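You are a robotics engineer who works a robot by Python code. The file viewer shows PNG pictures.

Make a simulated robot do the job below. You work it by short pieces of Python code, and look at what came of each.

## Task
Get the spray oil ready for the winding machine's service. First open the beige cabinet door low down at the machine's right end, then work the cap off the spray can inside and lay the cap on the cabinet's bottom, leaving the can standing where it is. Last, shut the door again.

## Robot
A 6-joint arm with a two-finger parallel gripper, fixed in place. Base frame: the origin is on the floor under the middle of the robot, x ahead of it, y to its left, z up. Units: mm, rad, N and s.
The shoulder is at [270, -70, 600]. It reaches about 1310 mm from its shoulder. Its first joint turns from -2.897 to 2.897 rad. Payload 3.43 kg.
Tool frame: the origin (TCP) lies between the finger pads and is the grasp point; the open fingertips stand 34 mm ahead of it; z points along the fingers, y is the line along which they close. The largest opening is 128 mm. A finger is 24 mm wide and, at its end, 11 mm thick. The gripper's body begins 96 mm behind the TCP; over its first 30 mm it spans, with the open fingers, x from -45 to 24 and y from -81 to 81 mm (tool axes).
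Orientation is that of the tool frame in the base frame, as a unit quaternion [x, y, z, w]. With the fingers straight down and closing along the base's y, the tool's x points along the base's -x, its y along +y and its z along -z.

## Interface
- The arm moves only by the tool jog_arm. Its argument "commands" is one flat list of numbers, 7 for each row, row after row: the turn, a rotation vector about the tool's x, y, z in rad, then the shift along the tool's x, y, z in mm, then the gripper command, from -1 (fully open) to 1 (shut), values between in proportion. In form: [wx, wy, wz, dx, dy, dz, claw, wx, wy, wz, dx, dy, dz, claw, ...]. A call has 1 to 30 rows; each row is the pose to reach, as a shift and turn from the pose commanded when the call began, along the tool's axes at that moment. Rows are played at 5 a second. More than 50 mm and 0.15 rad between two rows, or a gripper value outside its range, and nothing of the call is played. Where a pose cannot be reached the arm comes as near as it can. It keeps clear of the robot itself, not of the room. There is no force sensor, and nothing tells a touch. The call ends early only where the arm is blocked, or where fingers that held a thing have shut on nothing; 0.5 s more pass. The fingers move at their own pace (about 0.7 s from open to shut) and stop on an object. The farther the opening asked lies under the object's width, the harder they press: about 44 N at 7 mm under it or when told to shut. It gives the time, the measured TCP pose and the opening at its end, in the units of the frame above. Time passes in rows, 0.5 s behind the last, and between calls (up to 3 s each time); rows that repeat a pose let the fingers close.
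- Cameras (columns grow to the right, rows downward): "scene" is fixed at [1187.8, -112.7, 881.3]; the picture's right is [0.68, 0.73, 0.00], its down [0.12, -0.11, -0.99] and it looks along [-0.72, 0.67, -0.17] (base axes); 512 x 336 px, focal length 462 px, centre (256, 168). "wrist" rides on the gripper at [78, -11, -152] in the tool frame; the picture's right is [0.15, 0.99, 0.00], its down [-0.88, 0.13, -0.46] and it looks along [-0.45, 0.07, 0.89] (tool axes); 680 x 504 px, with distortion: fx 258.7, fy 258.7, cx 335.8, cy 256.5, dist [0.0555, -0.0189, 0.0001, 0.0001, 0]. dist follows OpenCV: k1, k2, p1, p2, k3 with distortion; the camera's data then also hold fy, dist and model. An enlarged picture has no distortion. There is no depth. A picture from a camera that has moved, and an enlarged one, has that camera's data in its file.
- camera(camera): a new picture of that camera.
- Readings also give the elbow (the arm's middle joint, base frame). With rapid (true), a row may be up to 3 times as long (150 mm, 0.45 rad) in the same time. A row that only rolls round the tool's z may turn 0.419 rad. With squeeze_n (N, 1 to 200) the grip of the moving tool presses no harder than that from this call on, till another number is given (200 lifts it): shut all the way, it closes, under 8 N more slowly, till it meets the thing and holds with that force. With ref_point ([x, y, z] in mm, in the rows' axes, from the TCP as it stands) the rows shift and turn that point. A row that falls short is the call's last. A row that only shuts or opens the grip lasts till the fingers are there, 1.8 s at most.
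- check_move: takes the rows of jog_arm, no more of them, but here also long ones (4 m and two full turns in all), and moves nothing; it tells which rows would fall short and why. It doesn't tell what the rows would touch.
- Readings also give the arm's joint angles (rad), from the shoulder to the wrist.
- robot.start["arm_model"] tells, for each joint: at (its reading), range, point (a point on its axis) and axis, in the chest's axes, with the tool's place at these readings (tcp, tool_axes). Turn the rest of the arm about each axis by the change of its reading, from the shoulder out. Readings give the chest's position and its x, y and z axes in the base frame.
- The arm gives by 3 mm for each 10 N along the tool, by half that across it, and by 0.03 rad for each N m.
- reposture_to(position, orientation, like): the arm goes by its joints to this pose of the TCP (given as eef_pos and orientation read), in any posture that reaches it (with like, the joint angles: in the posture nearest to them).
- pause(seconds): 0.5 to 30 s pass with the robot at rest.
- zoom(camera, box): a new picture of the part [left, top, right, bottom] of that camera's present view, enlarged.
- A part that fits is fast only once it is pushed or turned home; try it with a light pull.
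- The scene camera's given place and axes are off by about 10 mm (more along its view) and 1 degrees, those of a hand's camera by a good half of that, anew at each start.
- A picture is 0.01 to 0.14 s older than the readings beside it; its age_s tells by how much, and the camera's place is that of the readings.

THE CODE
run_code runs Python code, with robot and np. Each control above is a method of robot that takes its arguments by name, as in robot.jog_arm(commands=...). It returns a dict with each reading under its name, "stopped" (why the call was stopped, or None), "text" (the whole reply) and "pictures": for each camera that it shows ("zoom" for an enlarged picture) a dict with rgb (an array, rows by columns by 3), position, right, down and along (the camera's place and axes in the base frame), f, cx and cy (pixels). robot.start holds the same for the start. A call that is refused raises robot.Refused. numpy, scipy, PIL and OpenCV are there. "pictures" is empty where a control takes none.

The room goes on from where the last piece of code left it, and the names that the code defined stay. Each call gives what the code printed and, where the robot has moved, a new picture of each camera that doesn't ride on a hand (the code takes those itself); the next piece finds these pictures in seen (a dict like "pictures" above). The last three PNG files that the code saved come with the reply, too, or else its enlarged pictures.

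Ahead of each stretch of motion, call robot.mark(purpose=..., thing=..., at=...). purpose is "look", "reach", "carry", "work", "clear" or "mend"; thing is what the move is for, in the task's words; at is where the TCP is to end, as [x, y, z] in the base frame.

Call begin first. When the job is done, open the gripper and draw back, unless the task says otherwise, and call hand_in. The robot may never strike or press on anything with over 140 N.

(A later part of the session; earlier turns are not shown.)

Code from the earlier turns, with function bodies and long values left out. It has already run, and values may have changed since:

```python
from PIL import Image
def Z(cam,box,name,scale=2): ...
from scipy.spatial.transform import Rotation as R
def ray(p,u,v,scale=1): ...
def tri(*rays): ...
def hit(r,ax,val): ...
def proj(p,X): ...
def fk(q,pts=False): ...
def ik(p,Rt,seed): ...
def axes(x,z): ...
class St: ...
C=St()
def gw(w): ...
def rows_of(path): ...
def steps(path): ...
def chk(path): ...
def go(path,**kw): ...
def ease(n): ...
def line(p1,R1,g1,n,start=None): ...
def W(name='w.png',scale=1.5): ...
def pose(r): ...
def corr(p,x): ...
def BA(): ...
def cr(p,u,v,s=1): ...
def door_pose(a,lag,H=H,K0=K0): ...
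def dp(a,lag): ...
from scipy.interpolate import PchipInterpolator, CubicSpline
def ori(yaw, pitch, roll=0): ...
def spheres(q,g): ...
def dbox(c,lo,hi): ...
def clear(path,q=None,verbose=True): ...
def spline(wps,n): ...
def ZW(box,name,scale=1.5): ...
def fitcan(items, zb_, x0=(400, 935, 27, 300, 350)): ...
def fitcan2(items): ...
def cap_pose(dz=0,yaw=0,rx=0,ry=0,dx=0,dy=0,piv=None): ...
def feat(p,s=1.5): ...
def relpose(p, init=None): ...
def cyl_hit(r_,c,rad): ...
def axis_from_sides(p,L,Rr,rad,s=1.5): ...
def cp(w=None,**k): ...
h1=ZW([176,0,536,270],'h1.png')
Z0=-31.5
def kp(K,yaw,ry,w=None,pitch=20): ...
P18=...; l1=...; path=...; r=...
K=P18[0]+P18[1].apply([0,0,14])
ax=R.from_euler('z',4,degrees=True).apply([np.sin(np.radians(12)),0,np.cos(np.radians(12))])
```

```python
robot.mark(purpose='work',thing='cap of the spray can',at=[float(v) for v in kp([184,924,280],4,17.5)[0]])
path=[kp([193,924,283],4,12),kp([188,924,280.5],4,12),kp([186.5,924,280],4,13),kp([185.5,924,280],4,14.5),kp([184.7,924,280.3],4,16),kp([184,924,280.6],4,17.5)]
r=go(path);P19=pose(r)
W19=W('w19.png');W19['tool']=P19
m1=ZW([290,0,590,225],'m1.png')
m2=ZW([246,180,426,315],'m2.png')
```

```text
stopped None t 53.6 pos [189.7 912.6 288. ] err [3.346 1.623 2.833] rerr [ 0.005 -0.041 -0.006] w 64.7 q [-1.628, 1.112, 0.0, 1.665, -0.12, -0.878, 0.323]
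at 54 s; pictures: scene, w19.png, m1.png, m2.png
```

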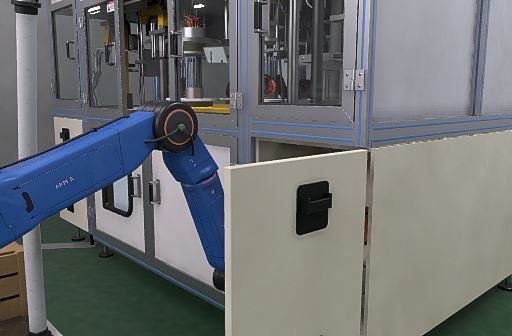

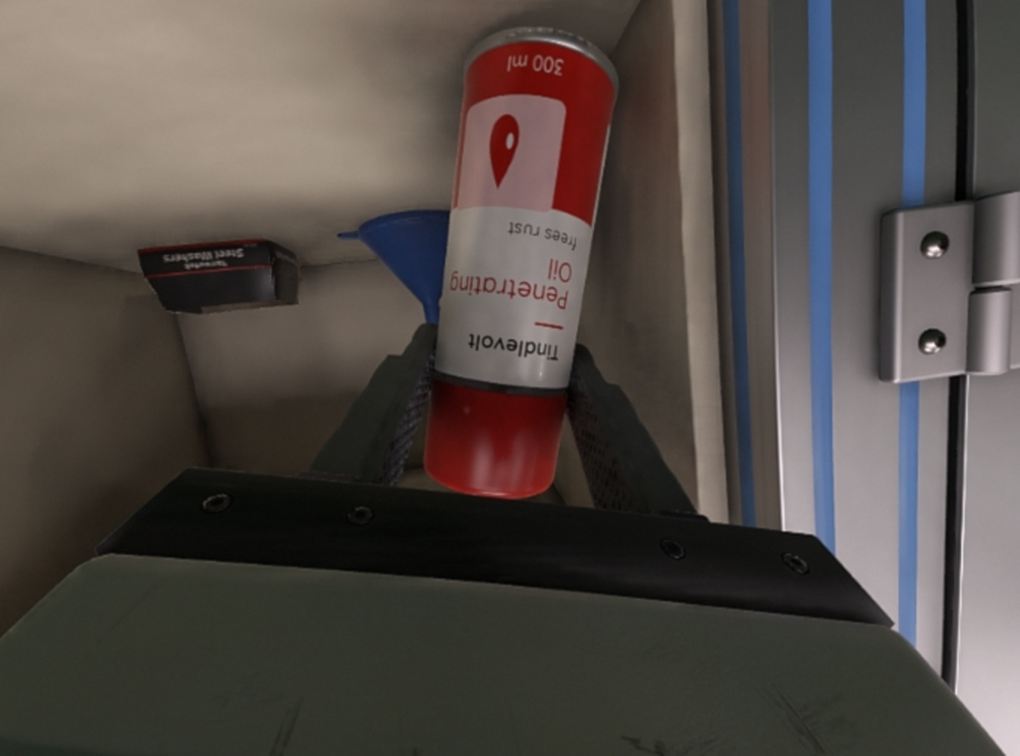

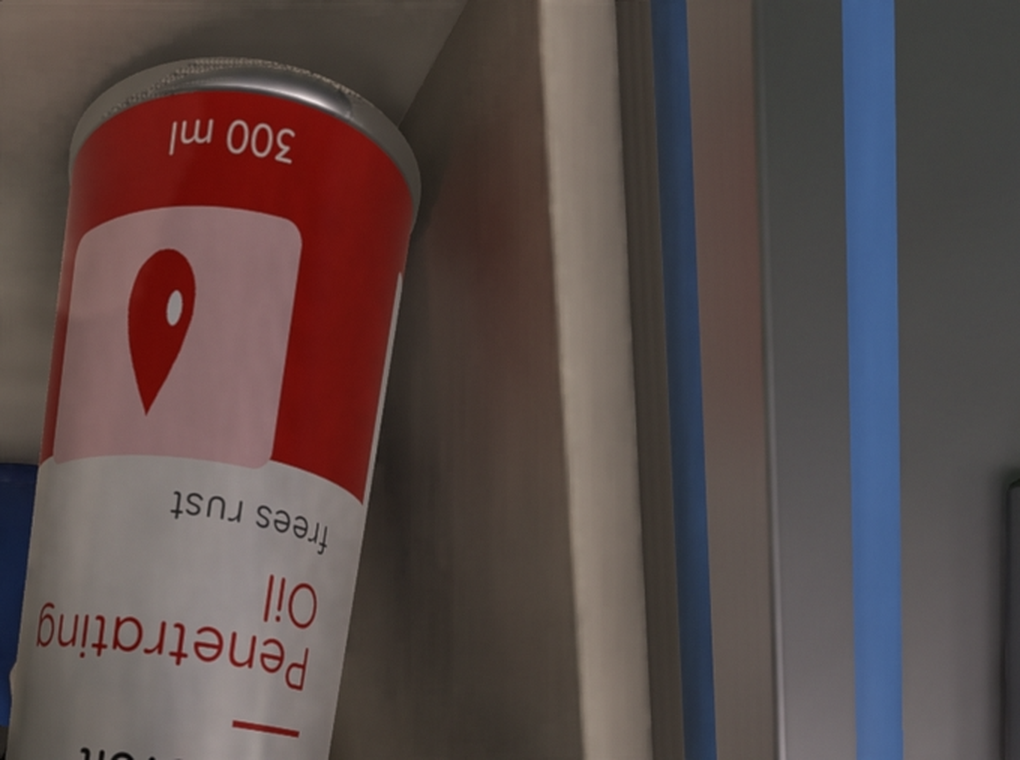

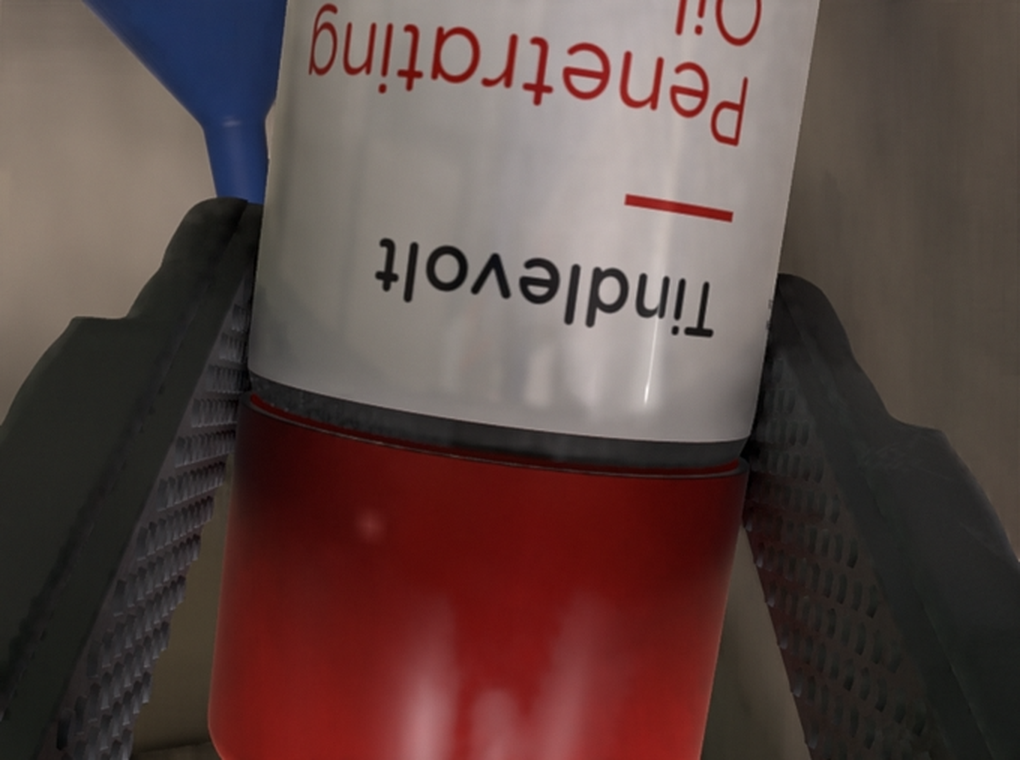

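```python
robot.mark(purpose='work',thing='cap of the spray can',at=[float(v) for v in kp([178,924,280.5],4,19.7)[0]])
path=[kp([182.5,924,280.5],4,18),kp([181,924,280.5],4,18.6),kp([179.5,924,280.5],4,19.2),kp([178,924,280.5],4,19.7)]
r=go(path);P20=pose(r)
W20=W('w20.png');W20['tool']=P20
n2=ZW([246,180,426,315],'n2.png')
```

```text
stopped None t 54.7 pos [187.6 912.2 288.1] err [7.072 1.211 3.092] rerr [ 0.005 -0.062 -0.007] w 65.4 q [-1.63, 1.112, 0.0, 1.665, -0.129, -0.876, 0.347]
at 55 s; pictures: scene, w20.png, n2.png
```

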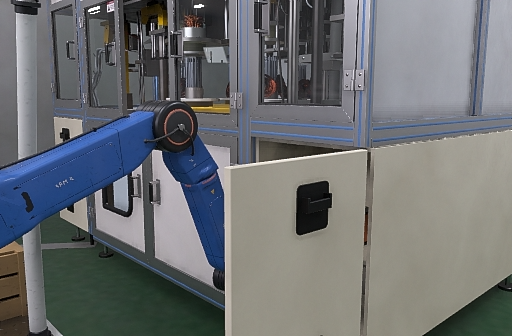

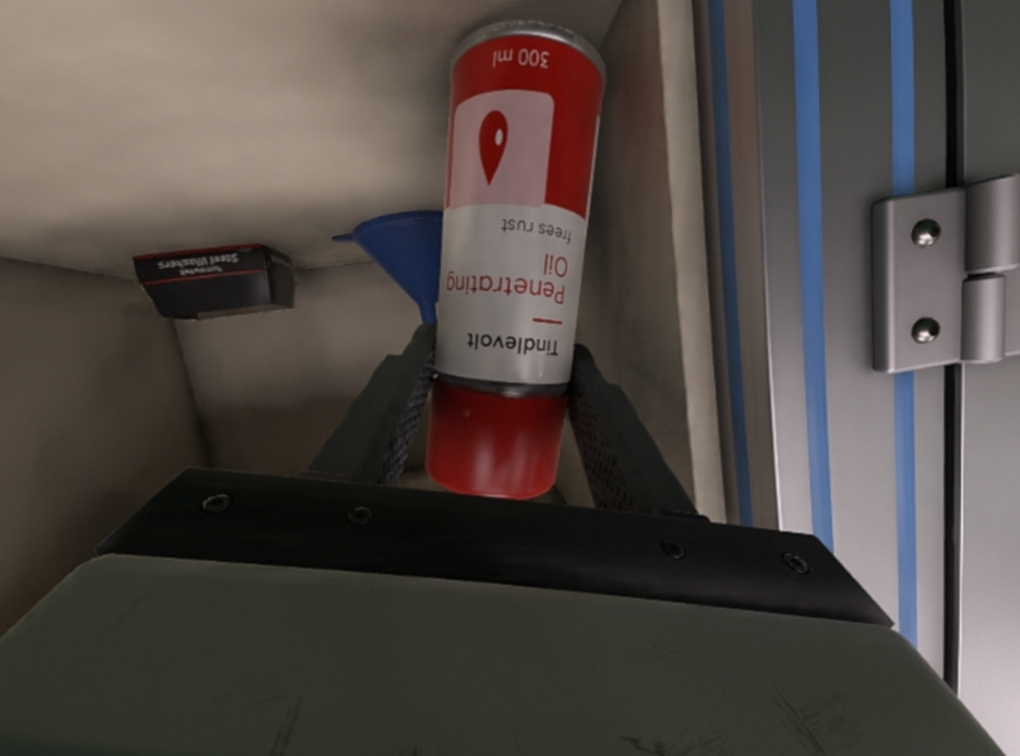

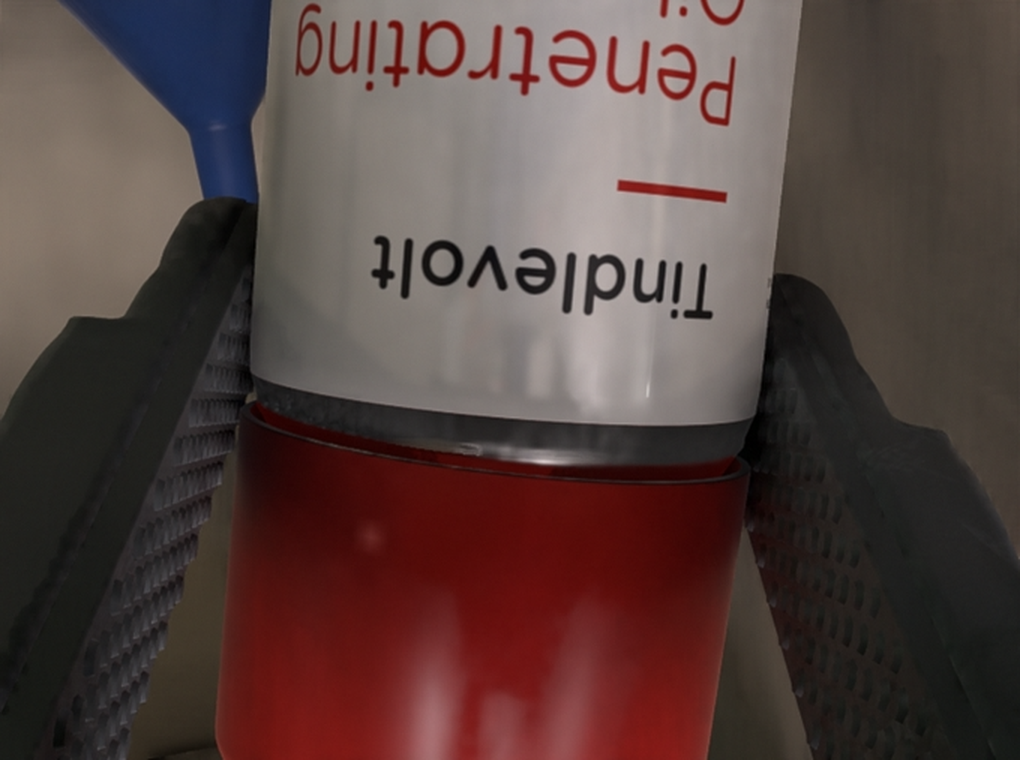

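```python
robot.mark(purpose='work',thing='cap of the spray can',at=[float(v) for v in kp([178,924,282],4,23.2)[0]])
path=[kp([178,924,281],4,20.8),kp([178,924,281.5],4,22),kp([178,924,282],4,23.2)]
r=go(path);P21=pose(r)
W21=W('w21.png');W21['tool']=P21
o2=ZW([246,180,426,315],'o2.png')
o3=ZW([276,215,396,305],'o3.png')
im=np.array(Image.open('o3.png')).astype(float);Image.fromarray((255*(im/255)**0.6).astype('uint8')).save('o3.png')
```

```text
stopped None t 55.7 pos [186.1 913.  290.7] err [5.301 1.992 4.299] rerr [ 0.01  -0.064 -0.014] w 66.5 q [-1.627, 1.112, 0.0, 1.667, -0.143, -0.888, 0.412]
at 56 s; pictures: scene, w21.png, o2.png, o3.png
```

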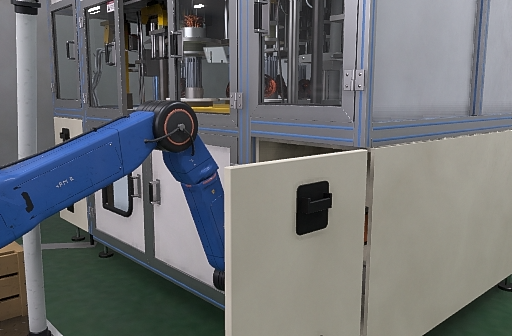

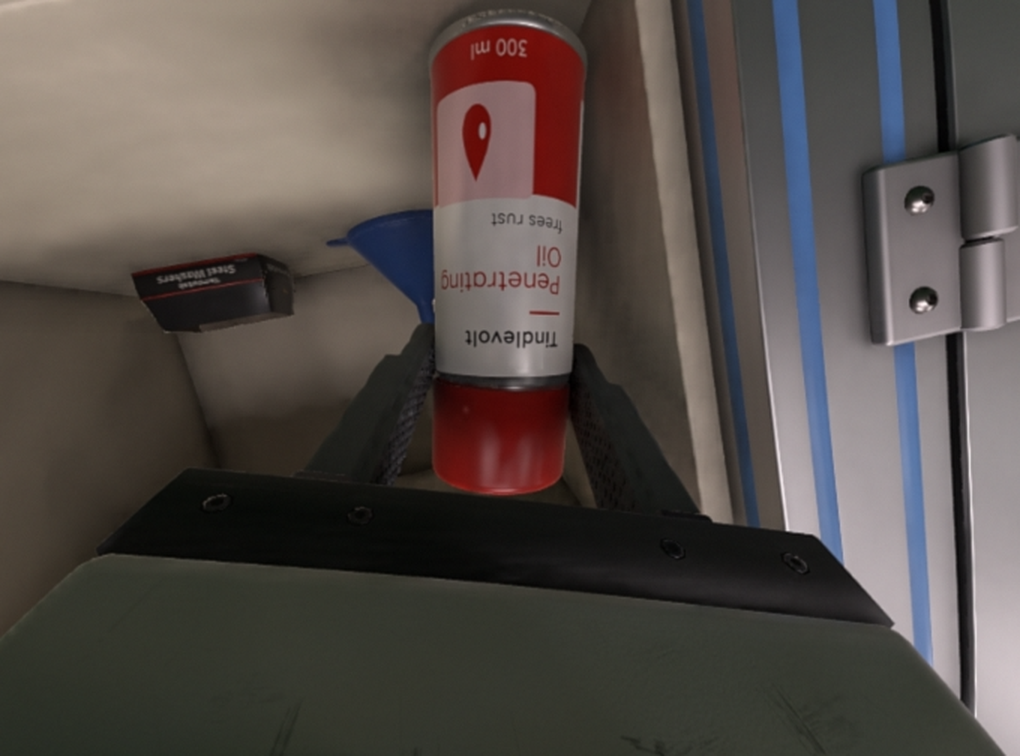

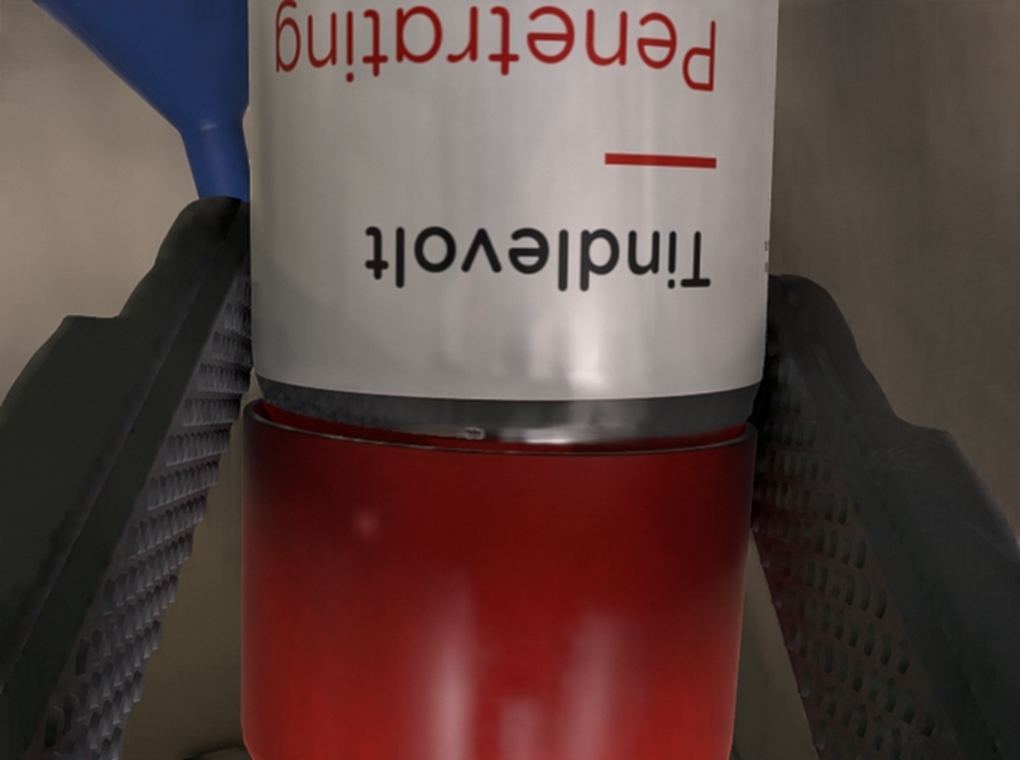

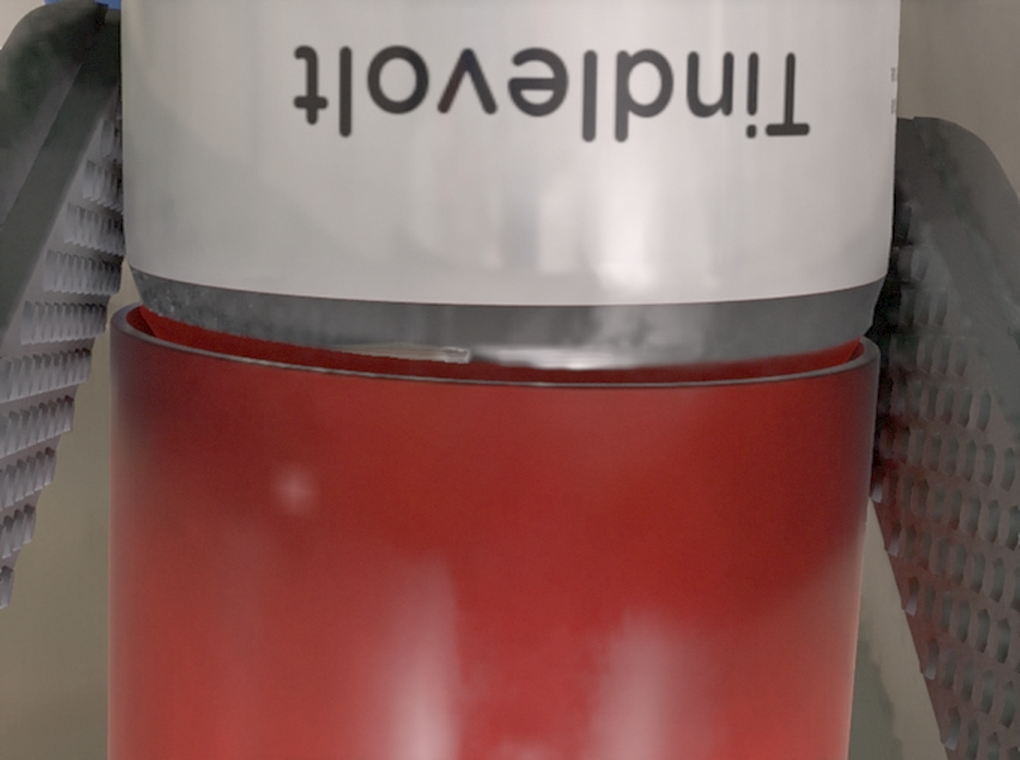

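```python
robot.mark(purpose='work',thing='cap of the spray can',at=[float(v) for v in kp([182.7,924,282.5],4,20.5)[0]])
r=go([kp([180.5,924,282.3],4,21.8),kp([182.7,924,282.5],4,20.5)]);P22=pose(r)
p1=ZW([176,0,536,270],'p1.png')
p3=ZW([276,215,396,305],'p3.png')
im=np.array(Image.open('p3.png')).astype(float);Image.fromarray((255*(im/255)**0.6).astype('uint8')).save('p3.png')
```

```text
stopped None t 56.4 pos [185.4 913.5 290.2] err [0.109 2.507 3.215] rerr [ 0.007 -0.023 -0.003] w 66.1 q [-1.625, 1.112, 0.0, 1.665, -0.159, -0.888, 0.41]
at 56 s; pictures: scene, p1.png, p3.png
```

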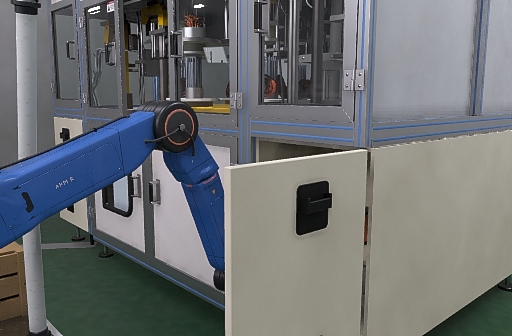

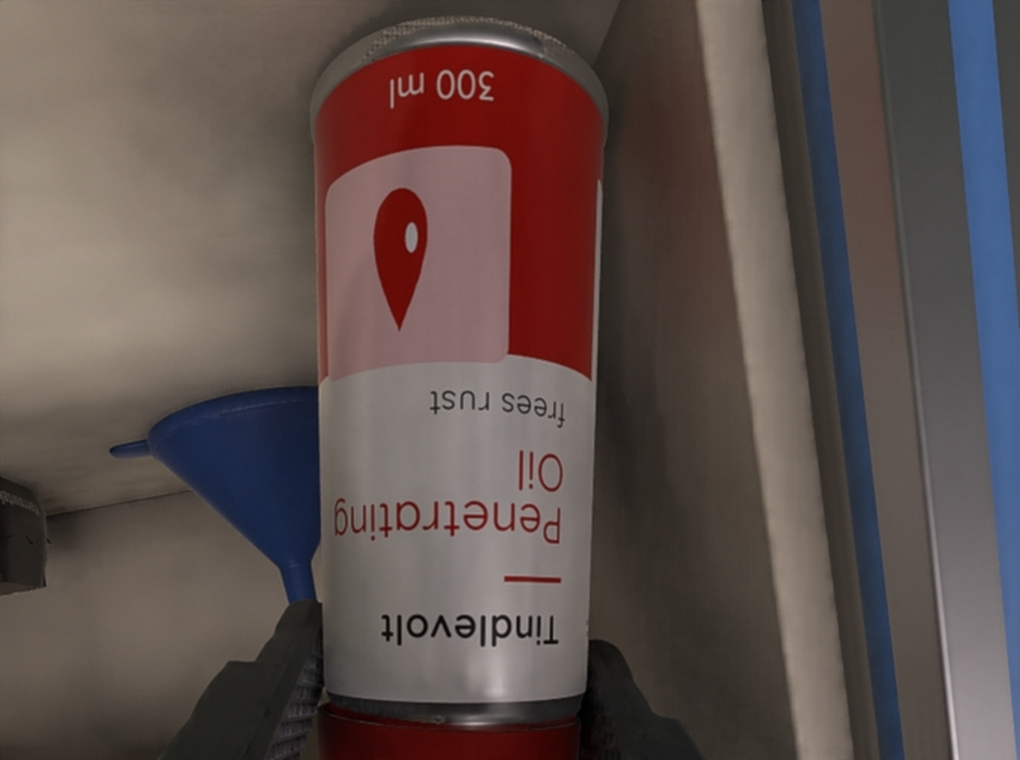

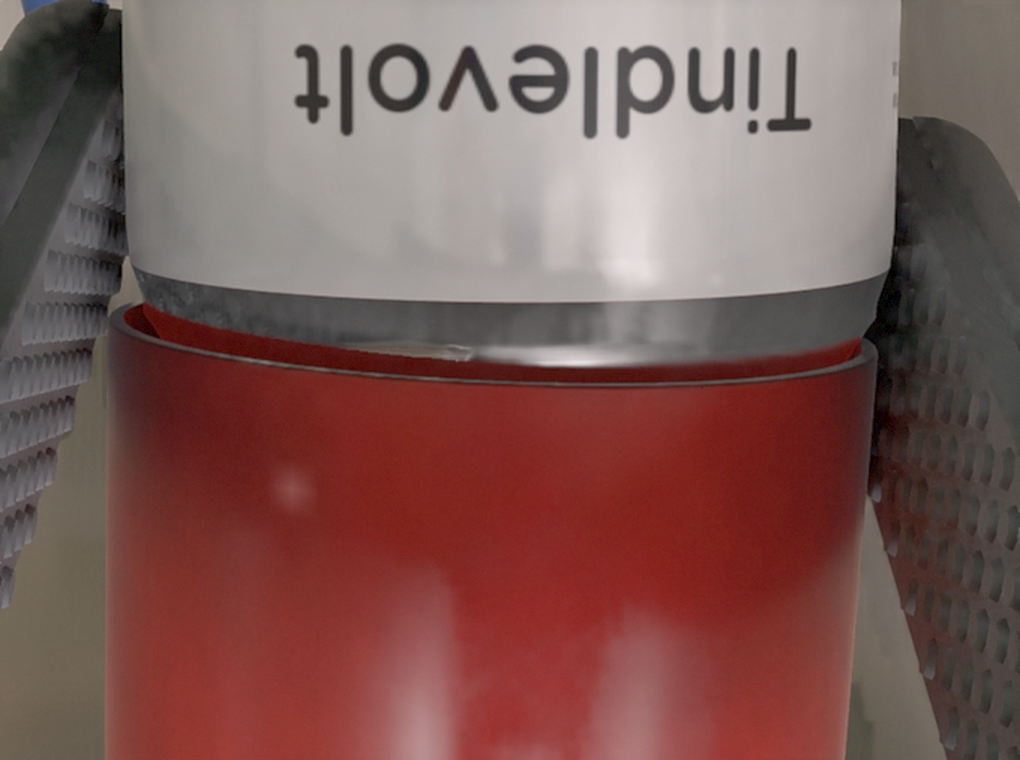

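```python
def can_axis(p,L,Rr,rad=32,s=1.5):
    o,a=cr(p,*L[0],s);b=cr(p,*L[1],s)[1];c=cr(p,*Rr[0],s)[1];d=cr(p,*Rr[1],s)[1]
    n1=np.cross(a,b);n1/=np.linalg.norm(n1);n2=np.cross(c,d);n2/=np.linalg.norm(n2)
    if n1@c<0:n1=-n1
    if n2@a<0:n2=-n2
    ax=np.cross(n1,n2);ax/=np.linalg.norm(ax);ax*=np.sign(ax[2])
    K=p['tool'][0]+p['tool'][1].apply([0,0,14])
    X=np.linalg.solve(np.array([n1,n2,ax]),[n1@o+rad,n2@o+rad,ax@K]);return X,ax
def along_axis(p,X,ax,u,v,rad=32,s=1.5):
    o,d=cr(p,u,v,s);e=o-X;e2=e-ax*(e@ax);d2=d-ax*(d@ax);a=d2@d2;b=e2@d2;c=e2@e2-rad*rad
    return (e+d*(-b-np.sqrt(b*b-a*c))/a)@ax
for p,L,Rr,ft,lt in ((h1,[(380,200),(324,680)],[(665,220),(581,712)],(545,42),(455,712)),(p1,[(315,170),(325,680)],[(602,170),(587,685)],(462,16),(460,703))):
    X,ax=can_axis(p,L,Rr);Pp,Rp=p['tool']
    print(X,ax,np.degrees(np.arccos(ax[2])),'tool',Rp.inv().apply(X-Pp),Rp.inv().apply(ax),'foot',along_axis(p,X,ax,*ft,32.7),'label top',along_axis(p,X,ax,*lt))
    print('foot centre',X+ax*along_axis(p,X,ax,*ft,32.7))
```

```text
[398.135 930.007 281.053] [0.002 0.031 1.   ] 1.761809189462086 tool [-0.116 -1.083 14.35 ] [-0.951  0.002 -0.309] foot -126.92169920591115 label top -2.3329944753073897
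foot centre [397.935 926.11  154.191]
[183.024 923.305 285.785] [0.195 0.016 0.981] 11.306702935763061 tool [ 1.102  0.15  10.957] [-0.934  0.137 -0.331] foot -127.1982086930421 label top -1.4569722451346485
foot centre [158.166 921.304 161.055]
at 56 s; pictures: none, as the robot has not moved
```

```python
def zk(al): return 278.3-127.5*(1-np.cos(np.radians(al)))+32.7*np.sin(np.radians(abs(al)))
path=[kp([185,924,283.5],4,19),kp([190,924,zk(9)+2.5],4,16.9)]
Ka=np.array([190,924.]);Kb=np.array([393.8,929.8])
for s_ in ease(10):
    al=9*max(0,1-s_/0.4)
    path.append(kp(list(Ka+(Kb-Ka)*s_)+[zk(al)+3],4-10.9*s_,7.9+al))
path+=[kp([393.8,929.8,277.3],-6.9,7.9)]
robot.mark(purpose='carry',thing='spray can, back to its spot',at=[float(v) for v in path[-1][0]])
r=go(path,squeeze_n=12);P23=pose(r)
q1=ZW([176,0,536,270],'q1.png')
q3=ZW([276,215,396,305],'q3.png')
im=np.array(Image.open('q3.png')).astype(float);Image.fromarray((255*(im/255)**0.6).astype('uint8')).save('q3.png')
```

```text
stopped None t 59.3 pos [391.2 919.5 289.2] err [-1.673  2.839  7.157] rerr [ 0.008 -0.001 -0.005] w 66.4 q [-1.435, 1.119, 0.0, 1.635, -0.079, -0.848, 0.176]
at 59 s; pictures: scene, q1.png, q3.png
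```

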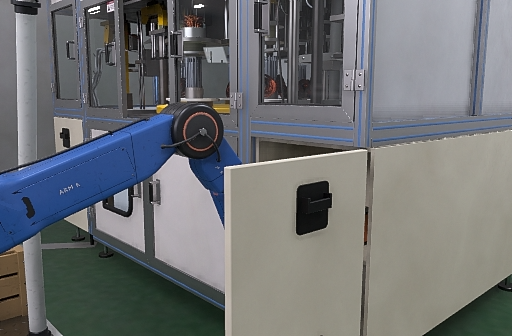

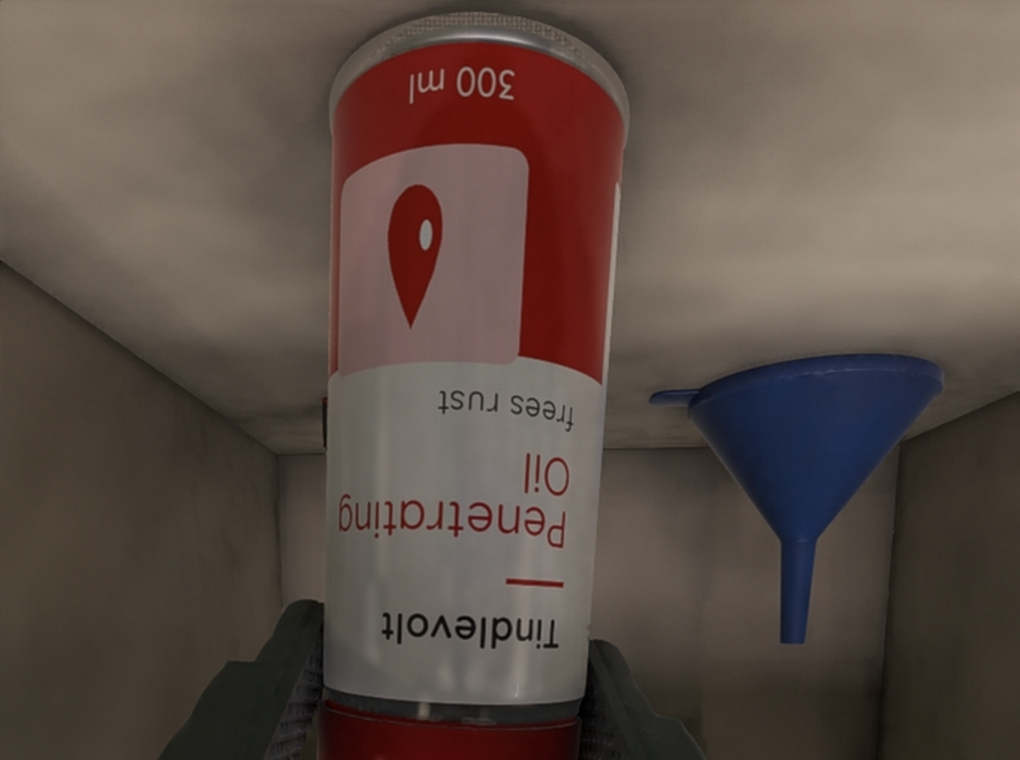

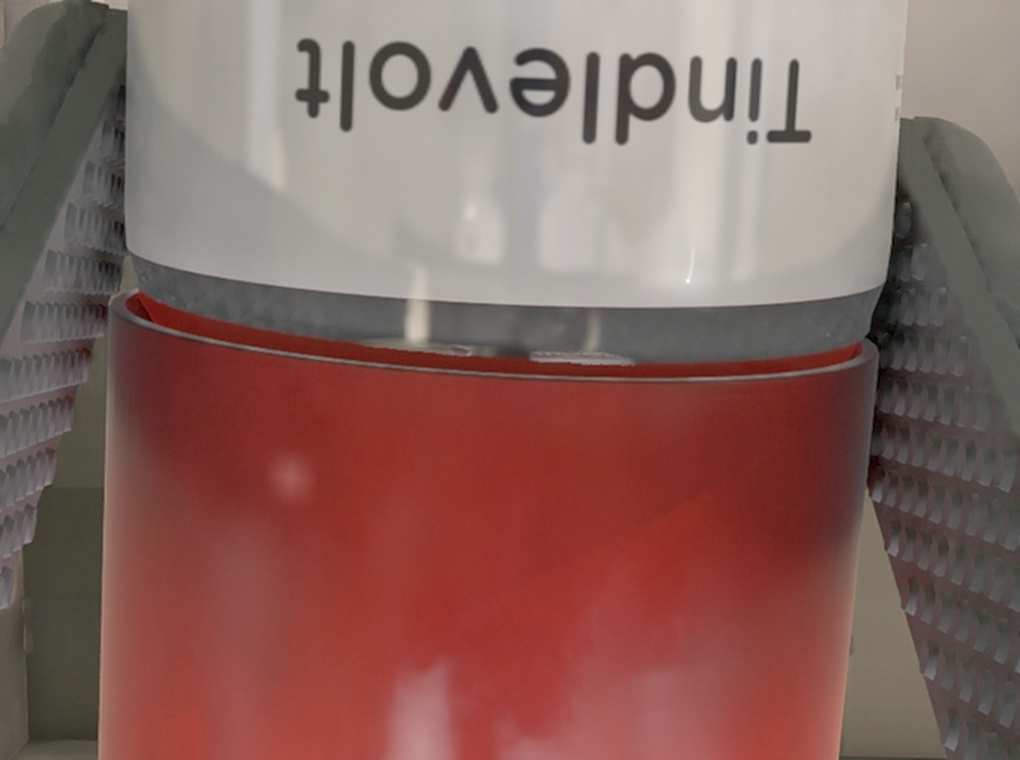

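```python
X,ax=can_axis(q1,[(332,170),(326,680)],[(622,170),(588,685)]);ft=X-ax*128;print(X,ax,ft)
Kx=float((X[0]+ft[0])/2+0.7);print(Kx)
Kg=np.array([Kx,929.3,307.]);assert abs(Kx-393)<5
robot.mark(purpose='reach',thing='cap of the spray can',at=[float(v) for v in kp(Kg,-6.9,0)[0]])
path=[kp([393.8,929.8,279.5],-6.9,7.9),kp([393.8,929.8,279.5],-6.9,7.9,78),kp([393,929.5,293],-6.9,3.5,78),kp(Kg,-6.9,0,78),kp(Kg,-6.9,0)]
r=go(path)
r1=ZW([246,150,426,285],'r1.png')
robot.mark(purpose='work',thing='cap of the spray can',at=[float(v) for v in kp(Kg+[0,0,12],-6.9,0)[0]])
r=go([kp(Kg+[0,0,d],-6.9,0) for d in (2,6,12)])
r2=ZW([176,30,536,300],'r2.png')
```

```text
[391.996 932.747 284.572] [0.038 0.015 0.999] [387.148 930.836 156.679]
390.27201985205994
stopped None t 62.5 pos [387.9 919.  312.6] err [-0.792  2.76   0.812] rerr [-0.002  0.002 -0.001] w 64.6 q [-1.454, 1.075, 0.0, 1.66, 0.003, -0.817, 0.0]
stopped None t 63.4 pos [387.8 918.4 327.6] err [-0.892  2.16   3.812] rerr [-0.     0.002 -0.001] w 64.5 q [-1.454, 1.052, 0.0, 1.674, 0.003, -0.806, 0.0]
at 63 s; pictures: scene, r1.png, r2.png
```

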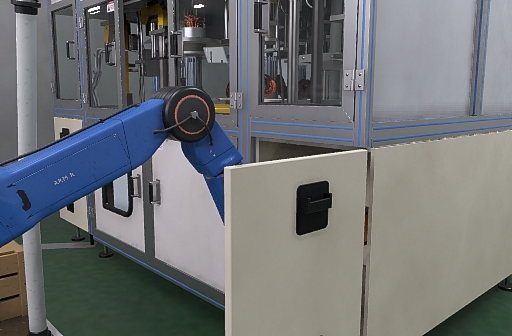

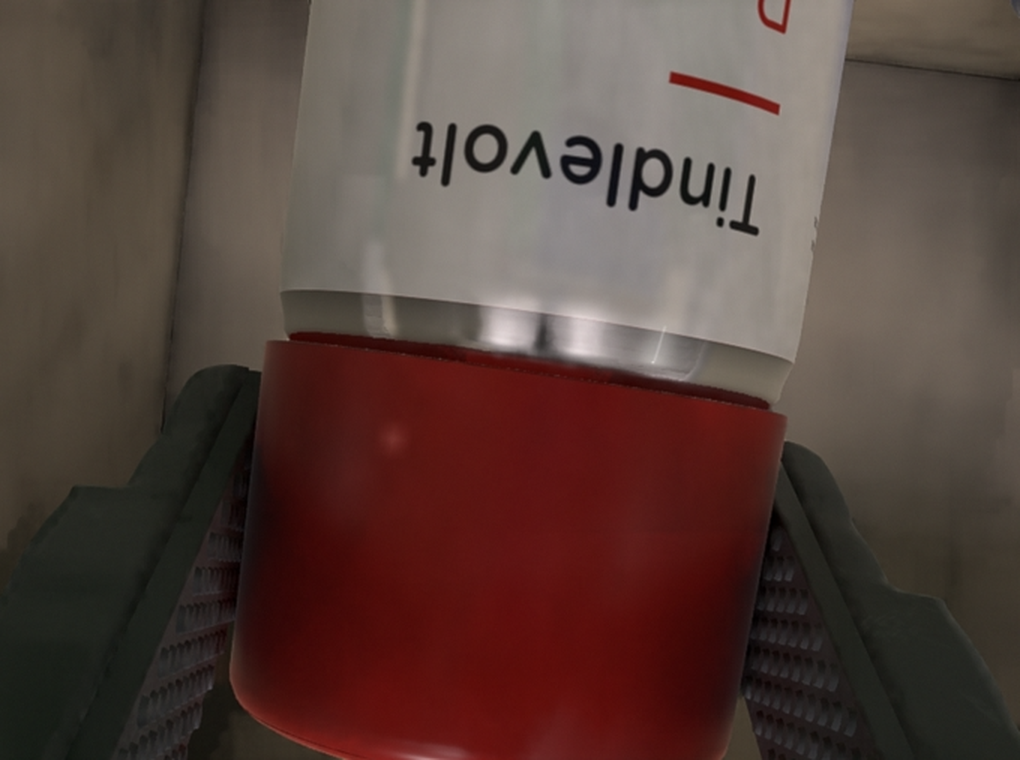

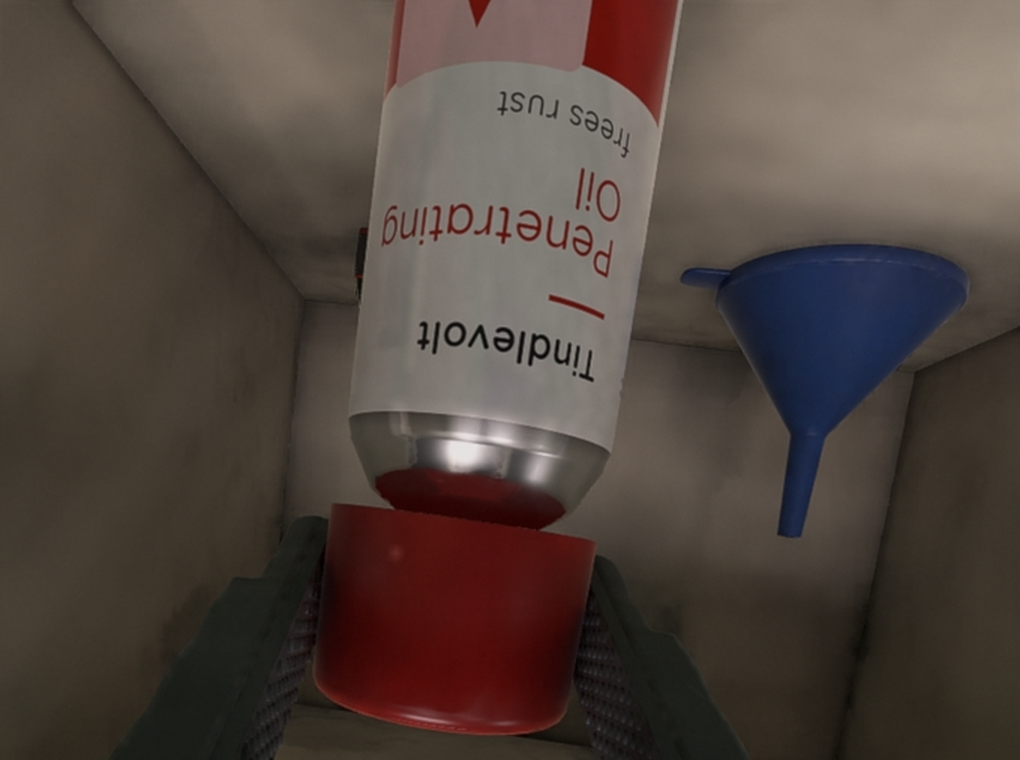

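```python
Pp,Rp=r2['tool'];K=Pp+Rp.apply([0,0,14]);rim=cyl_hit(cr(r2,462,517,1.5),K[:2],32.4);print('rim below K',rim[2]-K[2])
K1=Kg+[0,0,12]
way=np.array([K1,[Kx,929.3,345],[Kx-3,929.3,359],[350,930,362],[305,932,345],[278,934,290],[270,935,230],[270,935,186]])
d=np.r_[0,np.cumsum(np.linalg.norm(np.diff(way,axis=0),axis=1)*np.array([1.8,1.8,1.2,1,1,1,1.2]))]
f=PchipInterpolator(d/d[-1],way)
path=[kp(f(s_),-6.9*(1-np.clip((Kx-f(s_)[0])/(Kx-270),0,1)),0) for s_ in ease(16)]
clear(path);print(steps(path))
robot.mark(purpose='carry',thing='cap of the spray can',at=[270,922,180])
r=go(path)
W24=W('w24.png');W24['tool']=pose(r)
s2=ZW([246,150,426,285],'s2.png')
```

```text
rim below K -22.249406633348542
[389. 916. 330.] [-1.45  1.05  1.67  0.   -0.81 -0.  ] 0.0 48 ('body', 'door')
[389. 916. 338.] [-1.45  1.04  1.68  0.   -0.8  -0.  ] 0.0 48 ('body', 'door')
[389. 916. 348.] [-1.45  1.03  1.69  0.   -0.79 -0.  ] 0.0 48 ('body', 'door')
[387. 916. 362.] [-1.45  1.01  1.69  0.   -0.78 -0.  ] 0.0 46 ('body', 'shelf')
[376. 916. 366.] [-1.46  1.    1.7   0.   -0.78 -0.  ] 0.0 43 ('finger', 'shelf')
[351. 917. 367.] [-1.49  0.99  1.7   0.   -0.78 -0.  ] 0.0 42 ('finger', 'shelf')
[324. 918. 361.] [-1.52  1.    1.7   0.   -0.79 -0.  ] 0.0 45 ('box', 'shelf')
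[302. 919. 347.] [-1.54  1.02  1.7   0.   -0.8  -0.  ] 0.0 47 ('box', 'shelf')
[288. 920. 324.] [-1.55  1.06  1.68  0.   -0.82 -0.  ] 0.0 56 ('box', 'shelf')
[278. 921. 297.] [-1.56  1.1   1.66  0.   -0.84 -0.  ] 0.0 67 ('body', 'lwall')
[273. 921. 271.] [-1.57  1.14  1.63  0.   -0.86 -0.  ] 0.0 63 ('body', 'lwall')
[271. 922. 247.] [-1.57  1.18  1.61  0.   -0.87 -0.  ] 0.0 61 ('body', 'lwall')
[270. 922. 227.] [-1.57  1.21  1.59  0.   -0.88 -0.  ] 0.0 47 ('finger', 'bottom')
[270. 922. 211.] [-1.57  1.24  1.57  0.   -0.89 -0.  ] 0.0 31 ('finger', 'bottom')
[270. 922. 199.] [-1.57  1.26  1.56  0.   -0.9  -0.  ] 0.0 19 ('finger', 'bottom')
[270. 922. 191.] [-1.57  1.27  1.55  0.   -0.9  -0.  ] 0.0 11 ('finger', 'bottom')
(16, array([28.818,  0.027]))
stopped None t 67.0 pos [269.  923.4 194.1] err [-1.     1.556  3.312] rerr [ 0.001 -0.    -0.   ] w 64.5 q [-1.573, 1.262, 0.0, 1.557, 0.003, -0.904, 0.0]
at 67 s; pictures: scene, w24.png, s2.png
```

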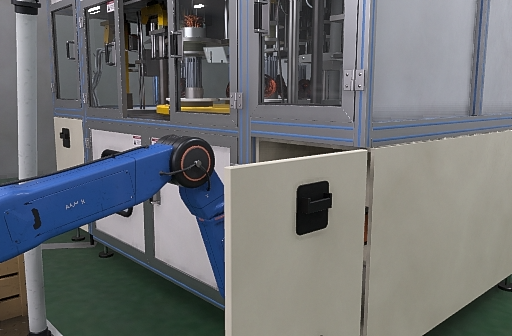

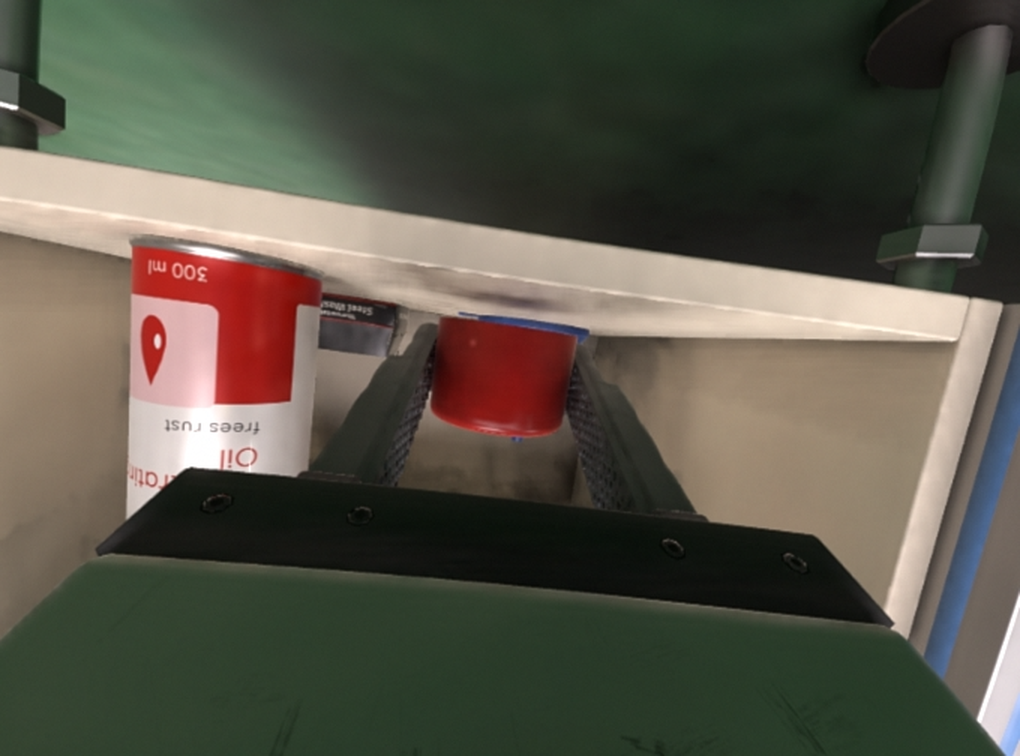

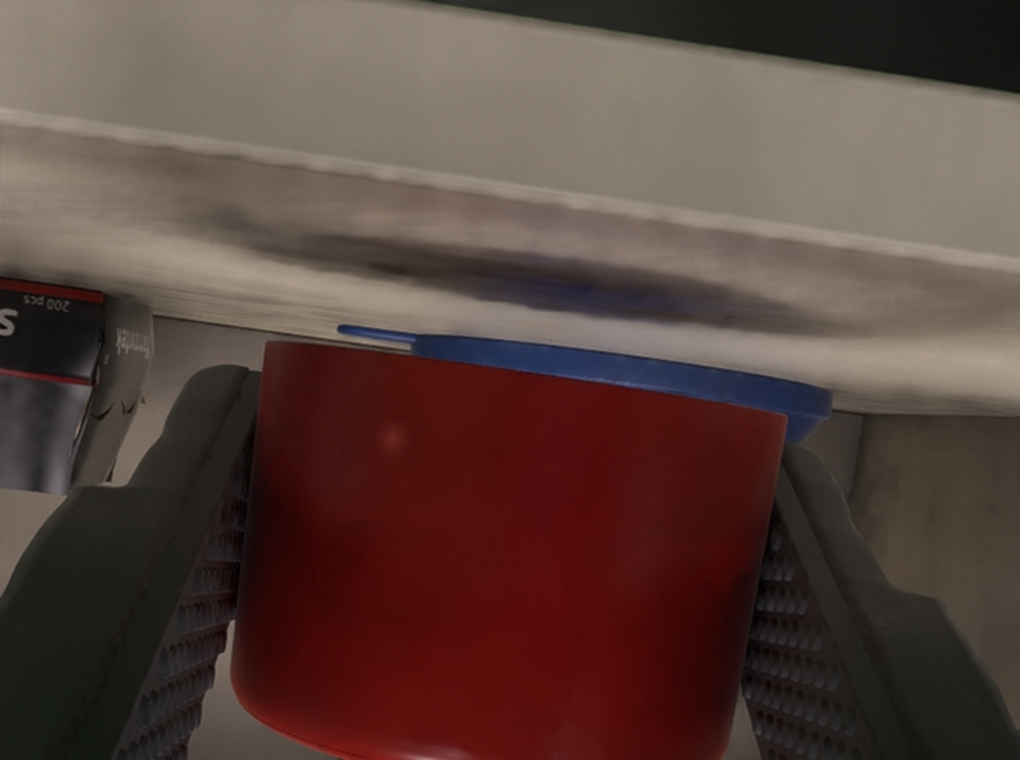

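```python
Pp,Rp=s2['tool'];K=Pp+Rp.apply([0,0,14])
zf_=hit(cr(s2,540,193,1.5),1,872)[2];rim=cyl_hit(cr(s2,530,372,1.5),K[:2],32.4)[2];gap=rim-zf_;print(zf_,rim,gap)
assert 7<gap<14
zs=186-gap-0.7
robot.mark(purpose='carry',thing='cap of the spray can',at=[270,922,float(zs+4.8)])
r=go([kp([270,935,zs+5],0,0),kp([270,935,zs+1.2],0,0),kp([270,935,zs],0,0)])
t2=ZW([246,150,426,285],'t2.png')
robot.mark(purpose='clear',thing='cap of the spray can',at=[310,720,400])
wps=[list(C.p)+[0,20,0,84],[270,880,215,0,20,0,84],[283,810,280,-1,23,0,80],[310,720,400,-3,28,0,72]]
path=[kp([270,935,zs],0,0,84)]+spline(wps,10)
print(steps(path))
r=go(path,squeeze_n=200)
W25=W('w25.png');W25['tool']=pose(r)
u1=ZW([170,20,430,215],'u1.png')
```

```text
153.3622202016283 166.791692589343 13.429472387714696
stopped None t 67.6 pos [269.5 922.7 181.9] err [-0.5    0.856  5.241] rerr [ 0.002  0.001 -0.001] w 64.5 q [-1.573, 1.285, 0.0, 1.539, 0.003, -0.909, -0.002]
(11, array([41.491,  0.03 ]))
stopped None t 70.7 pos [306.4 720.7 401.8] err [-3.6  0.7  1.8] rerr [-0.002  0.001  0.005] w 74.2 q [-1.525, 0.747, 0.0, 2.18, 0.007, -0.867, -0.003]
at 71 s; pictures: scene, t2.png, w25.png, u1.png
```

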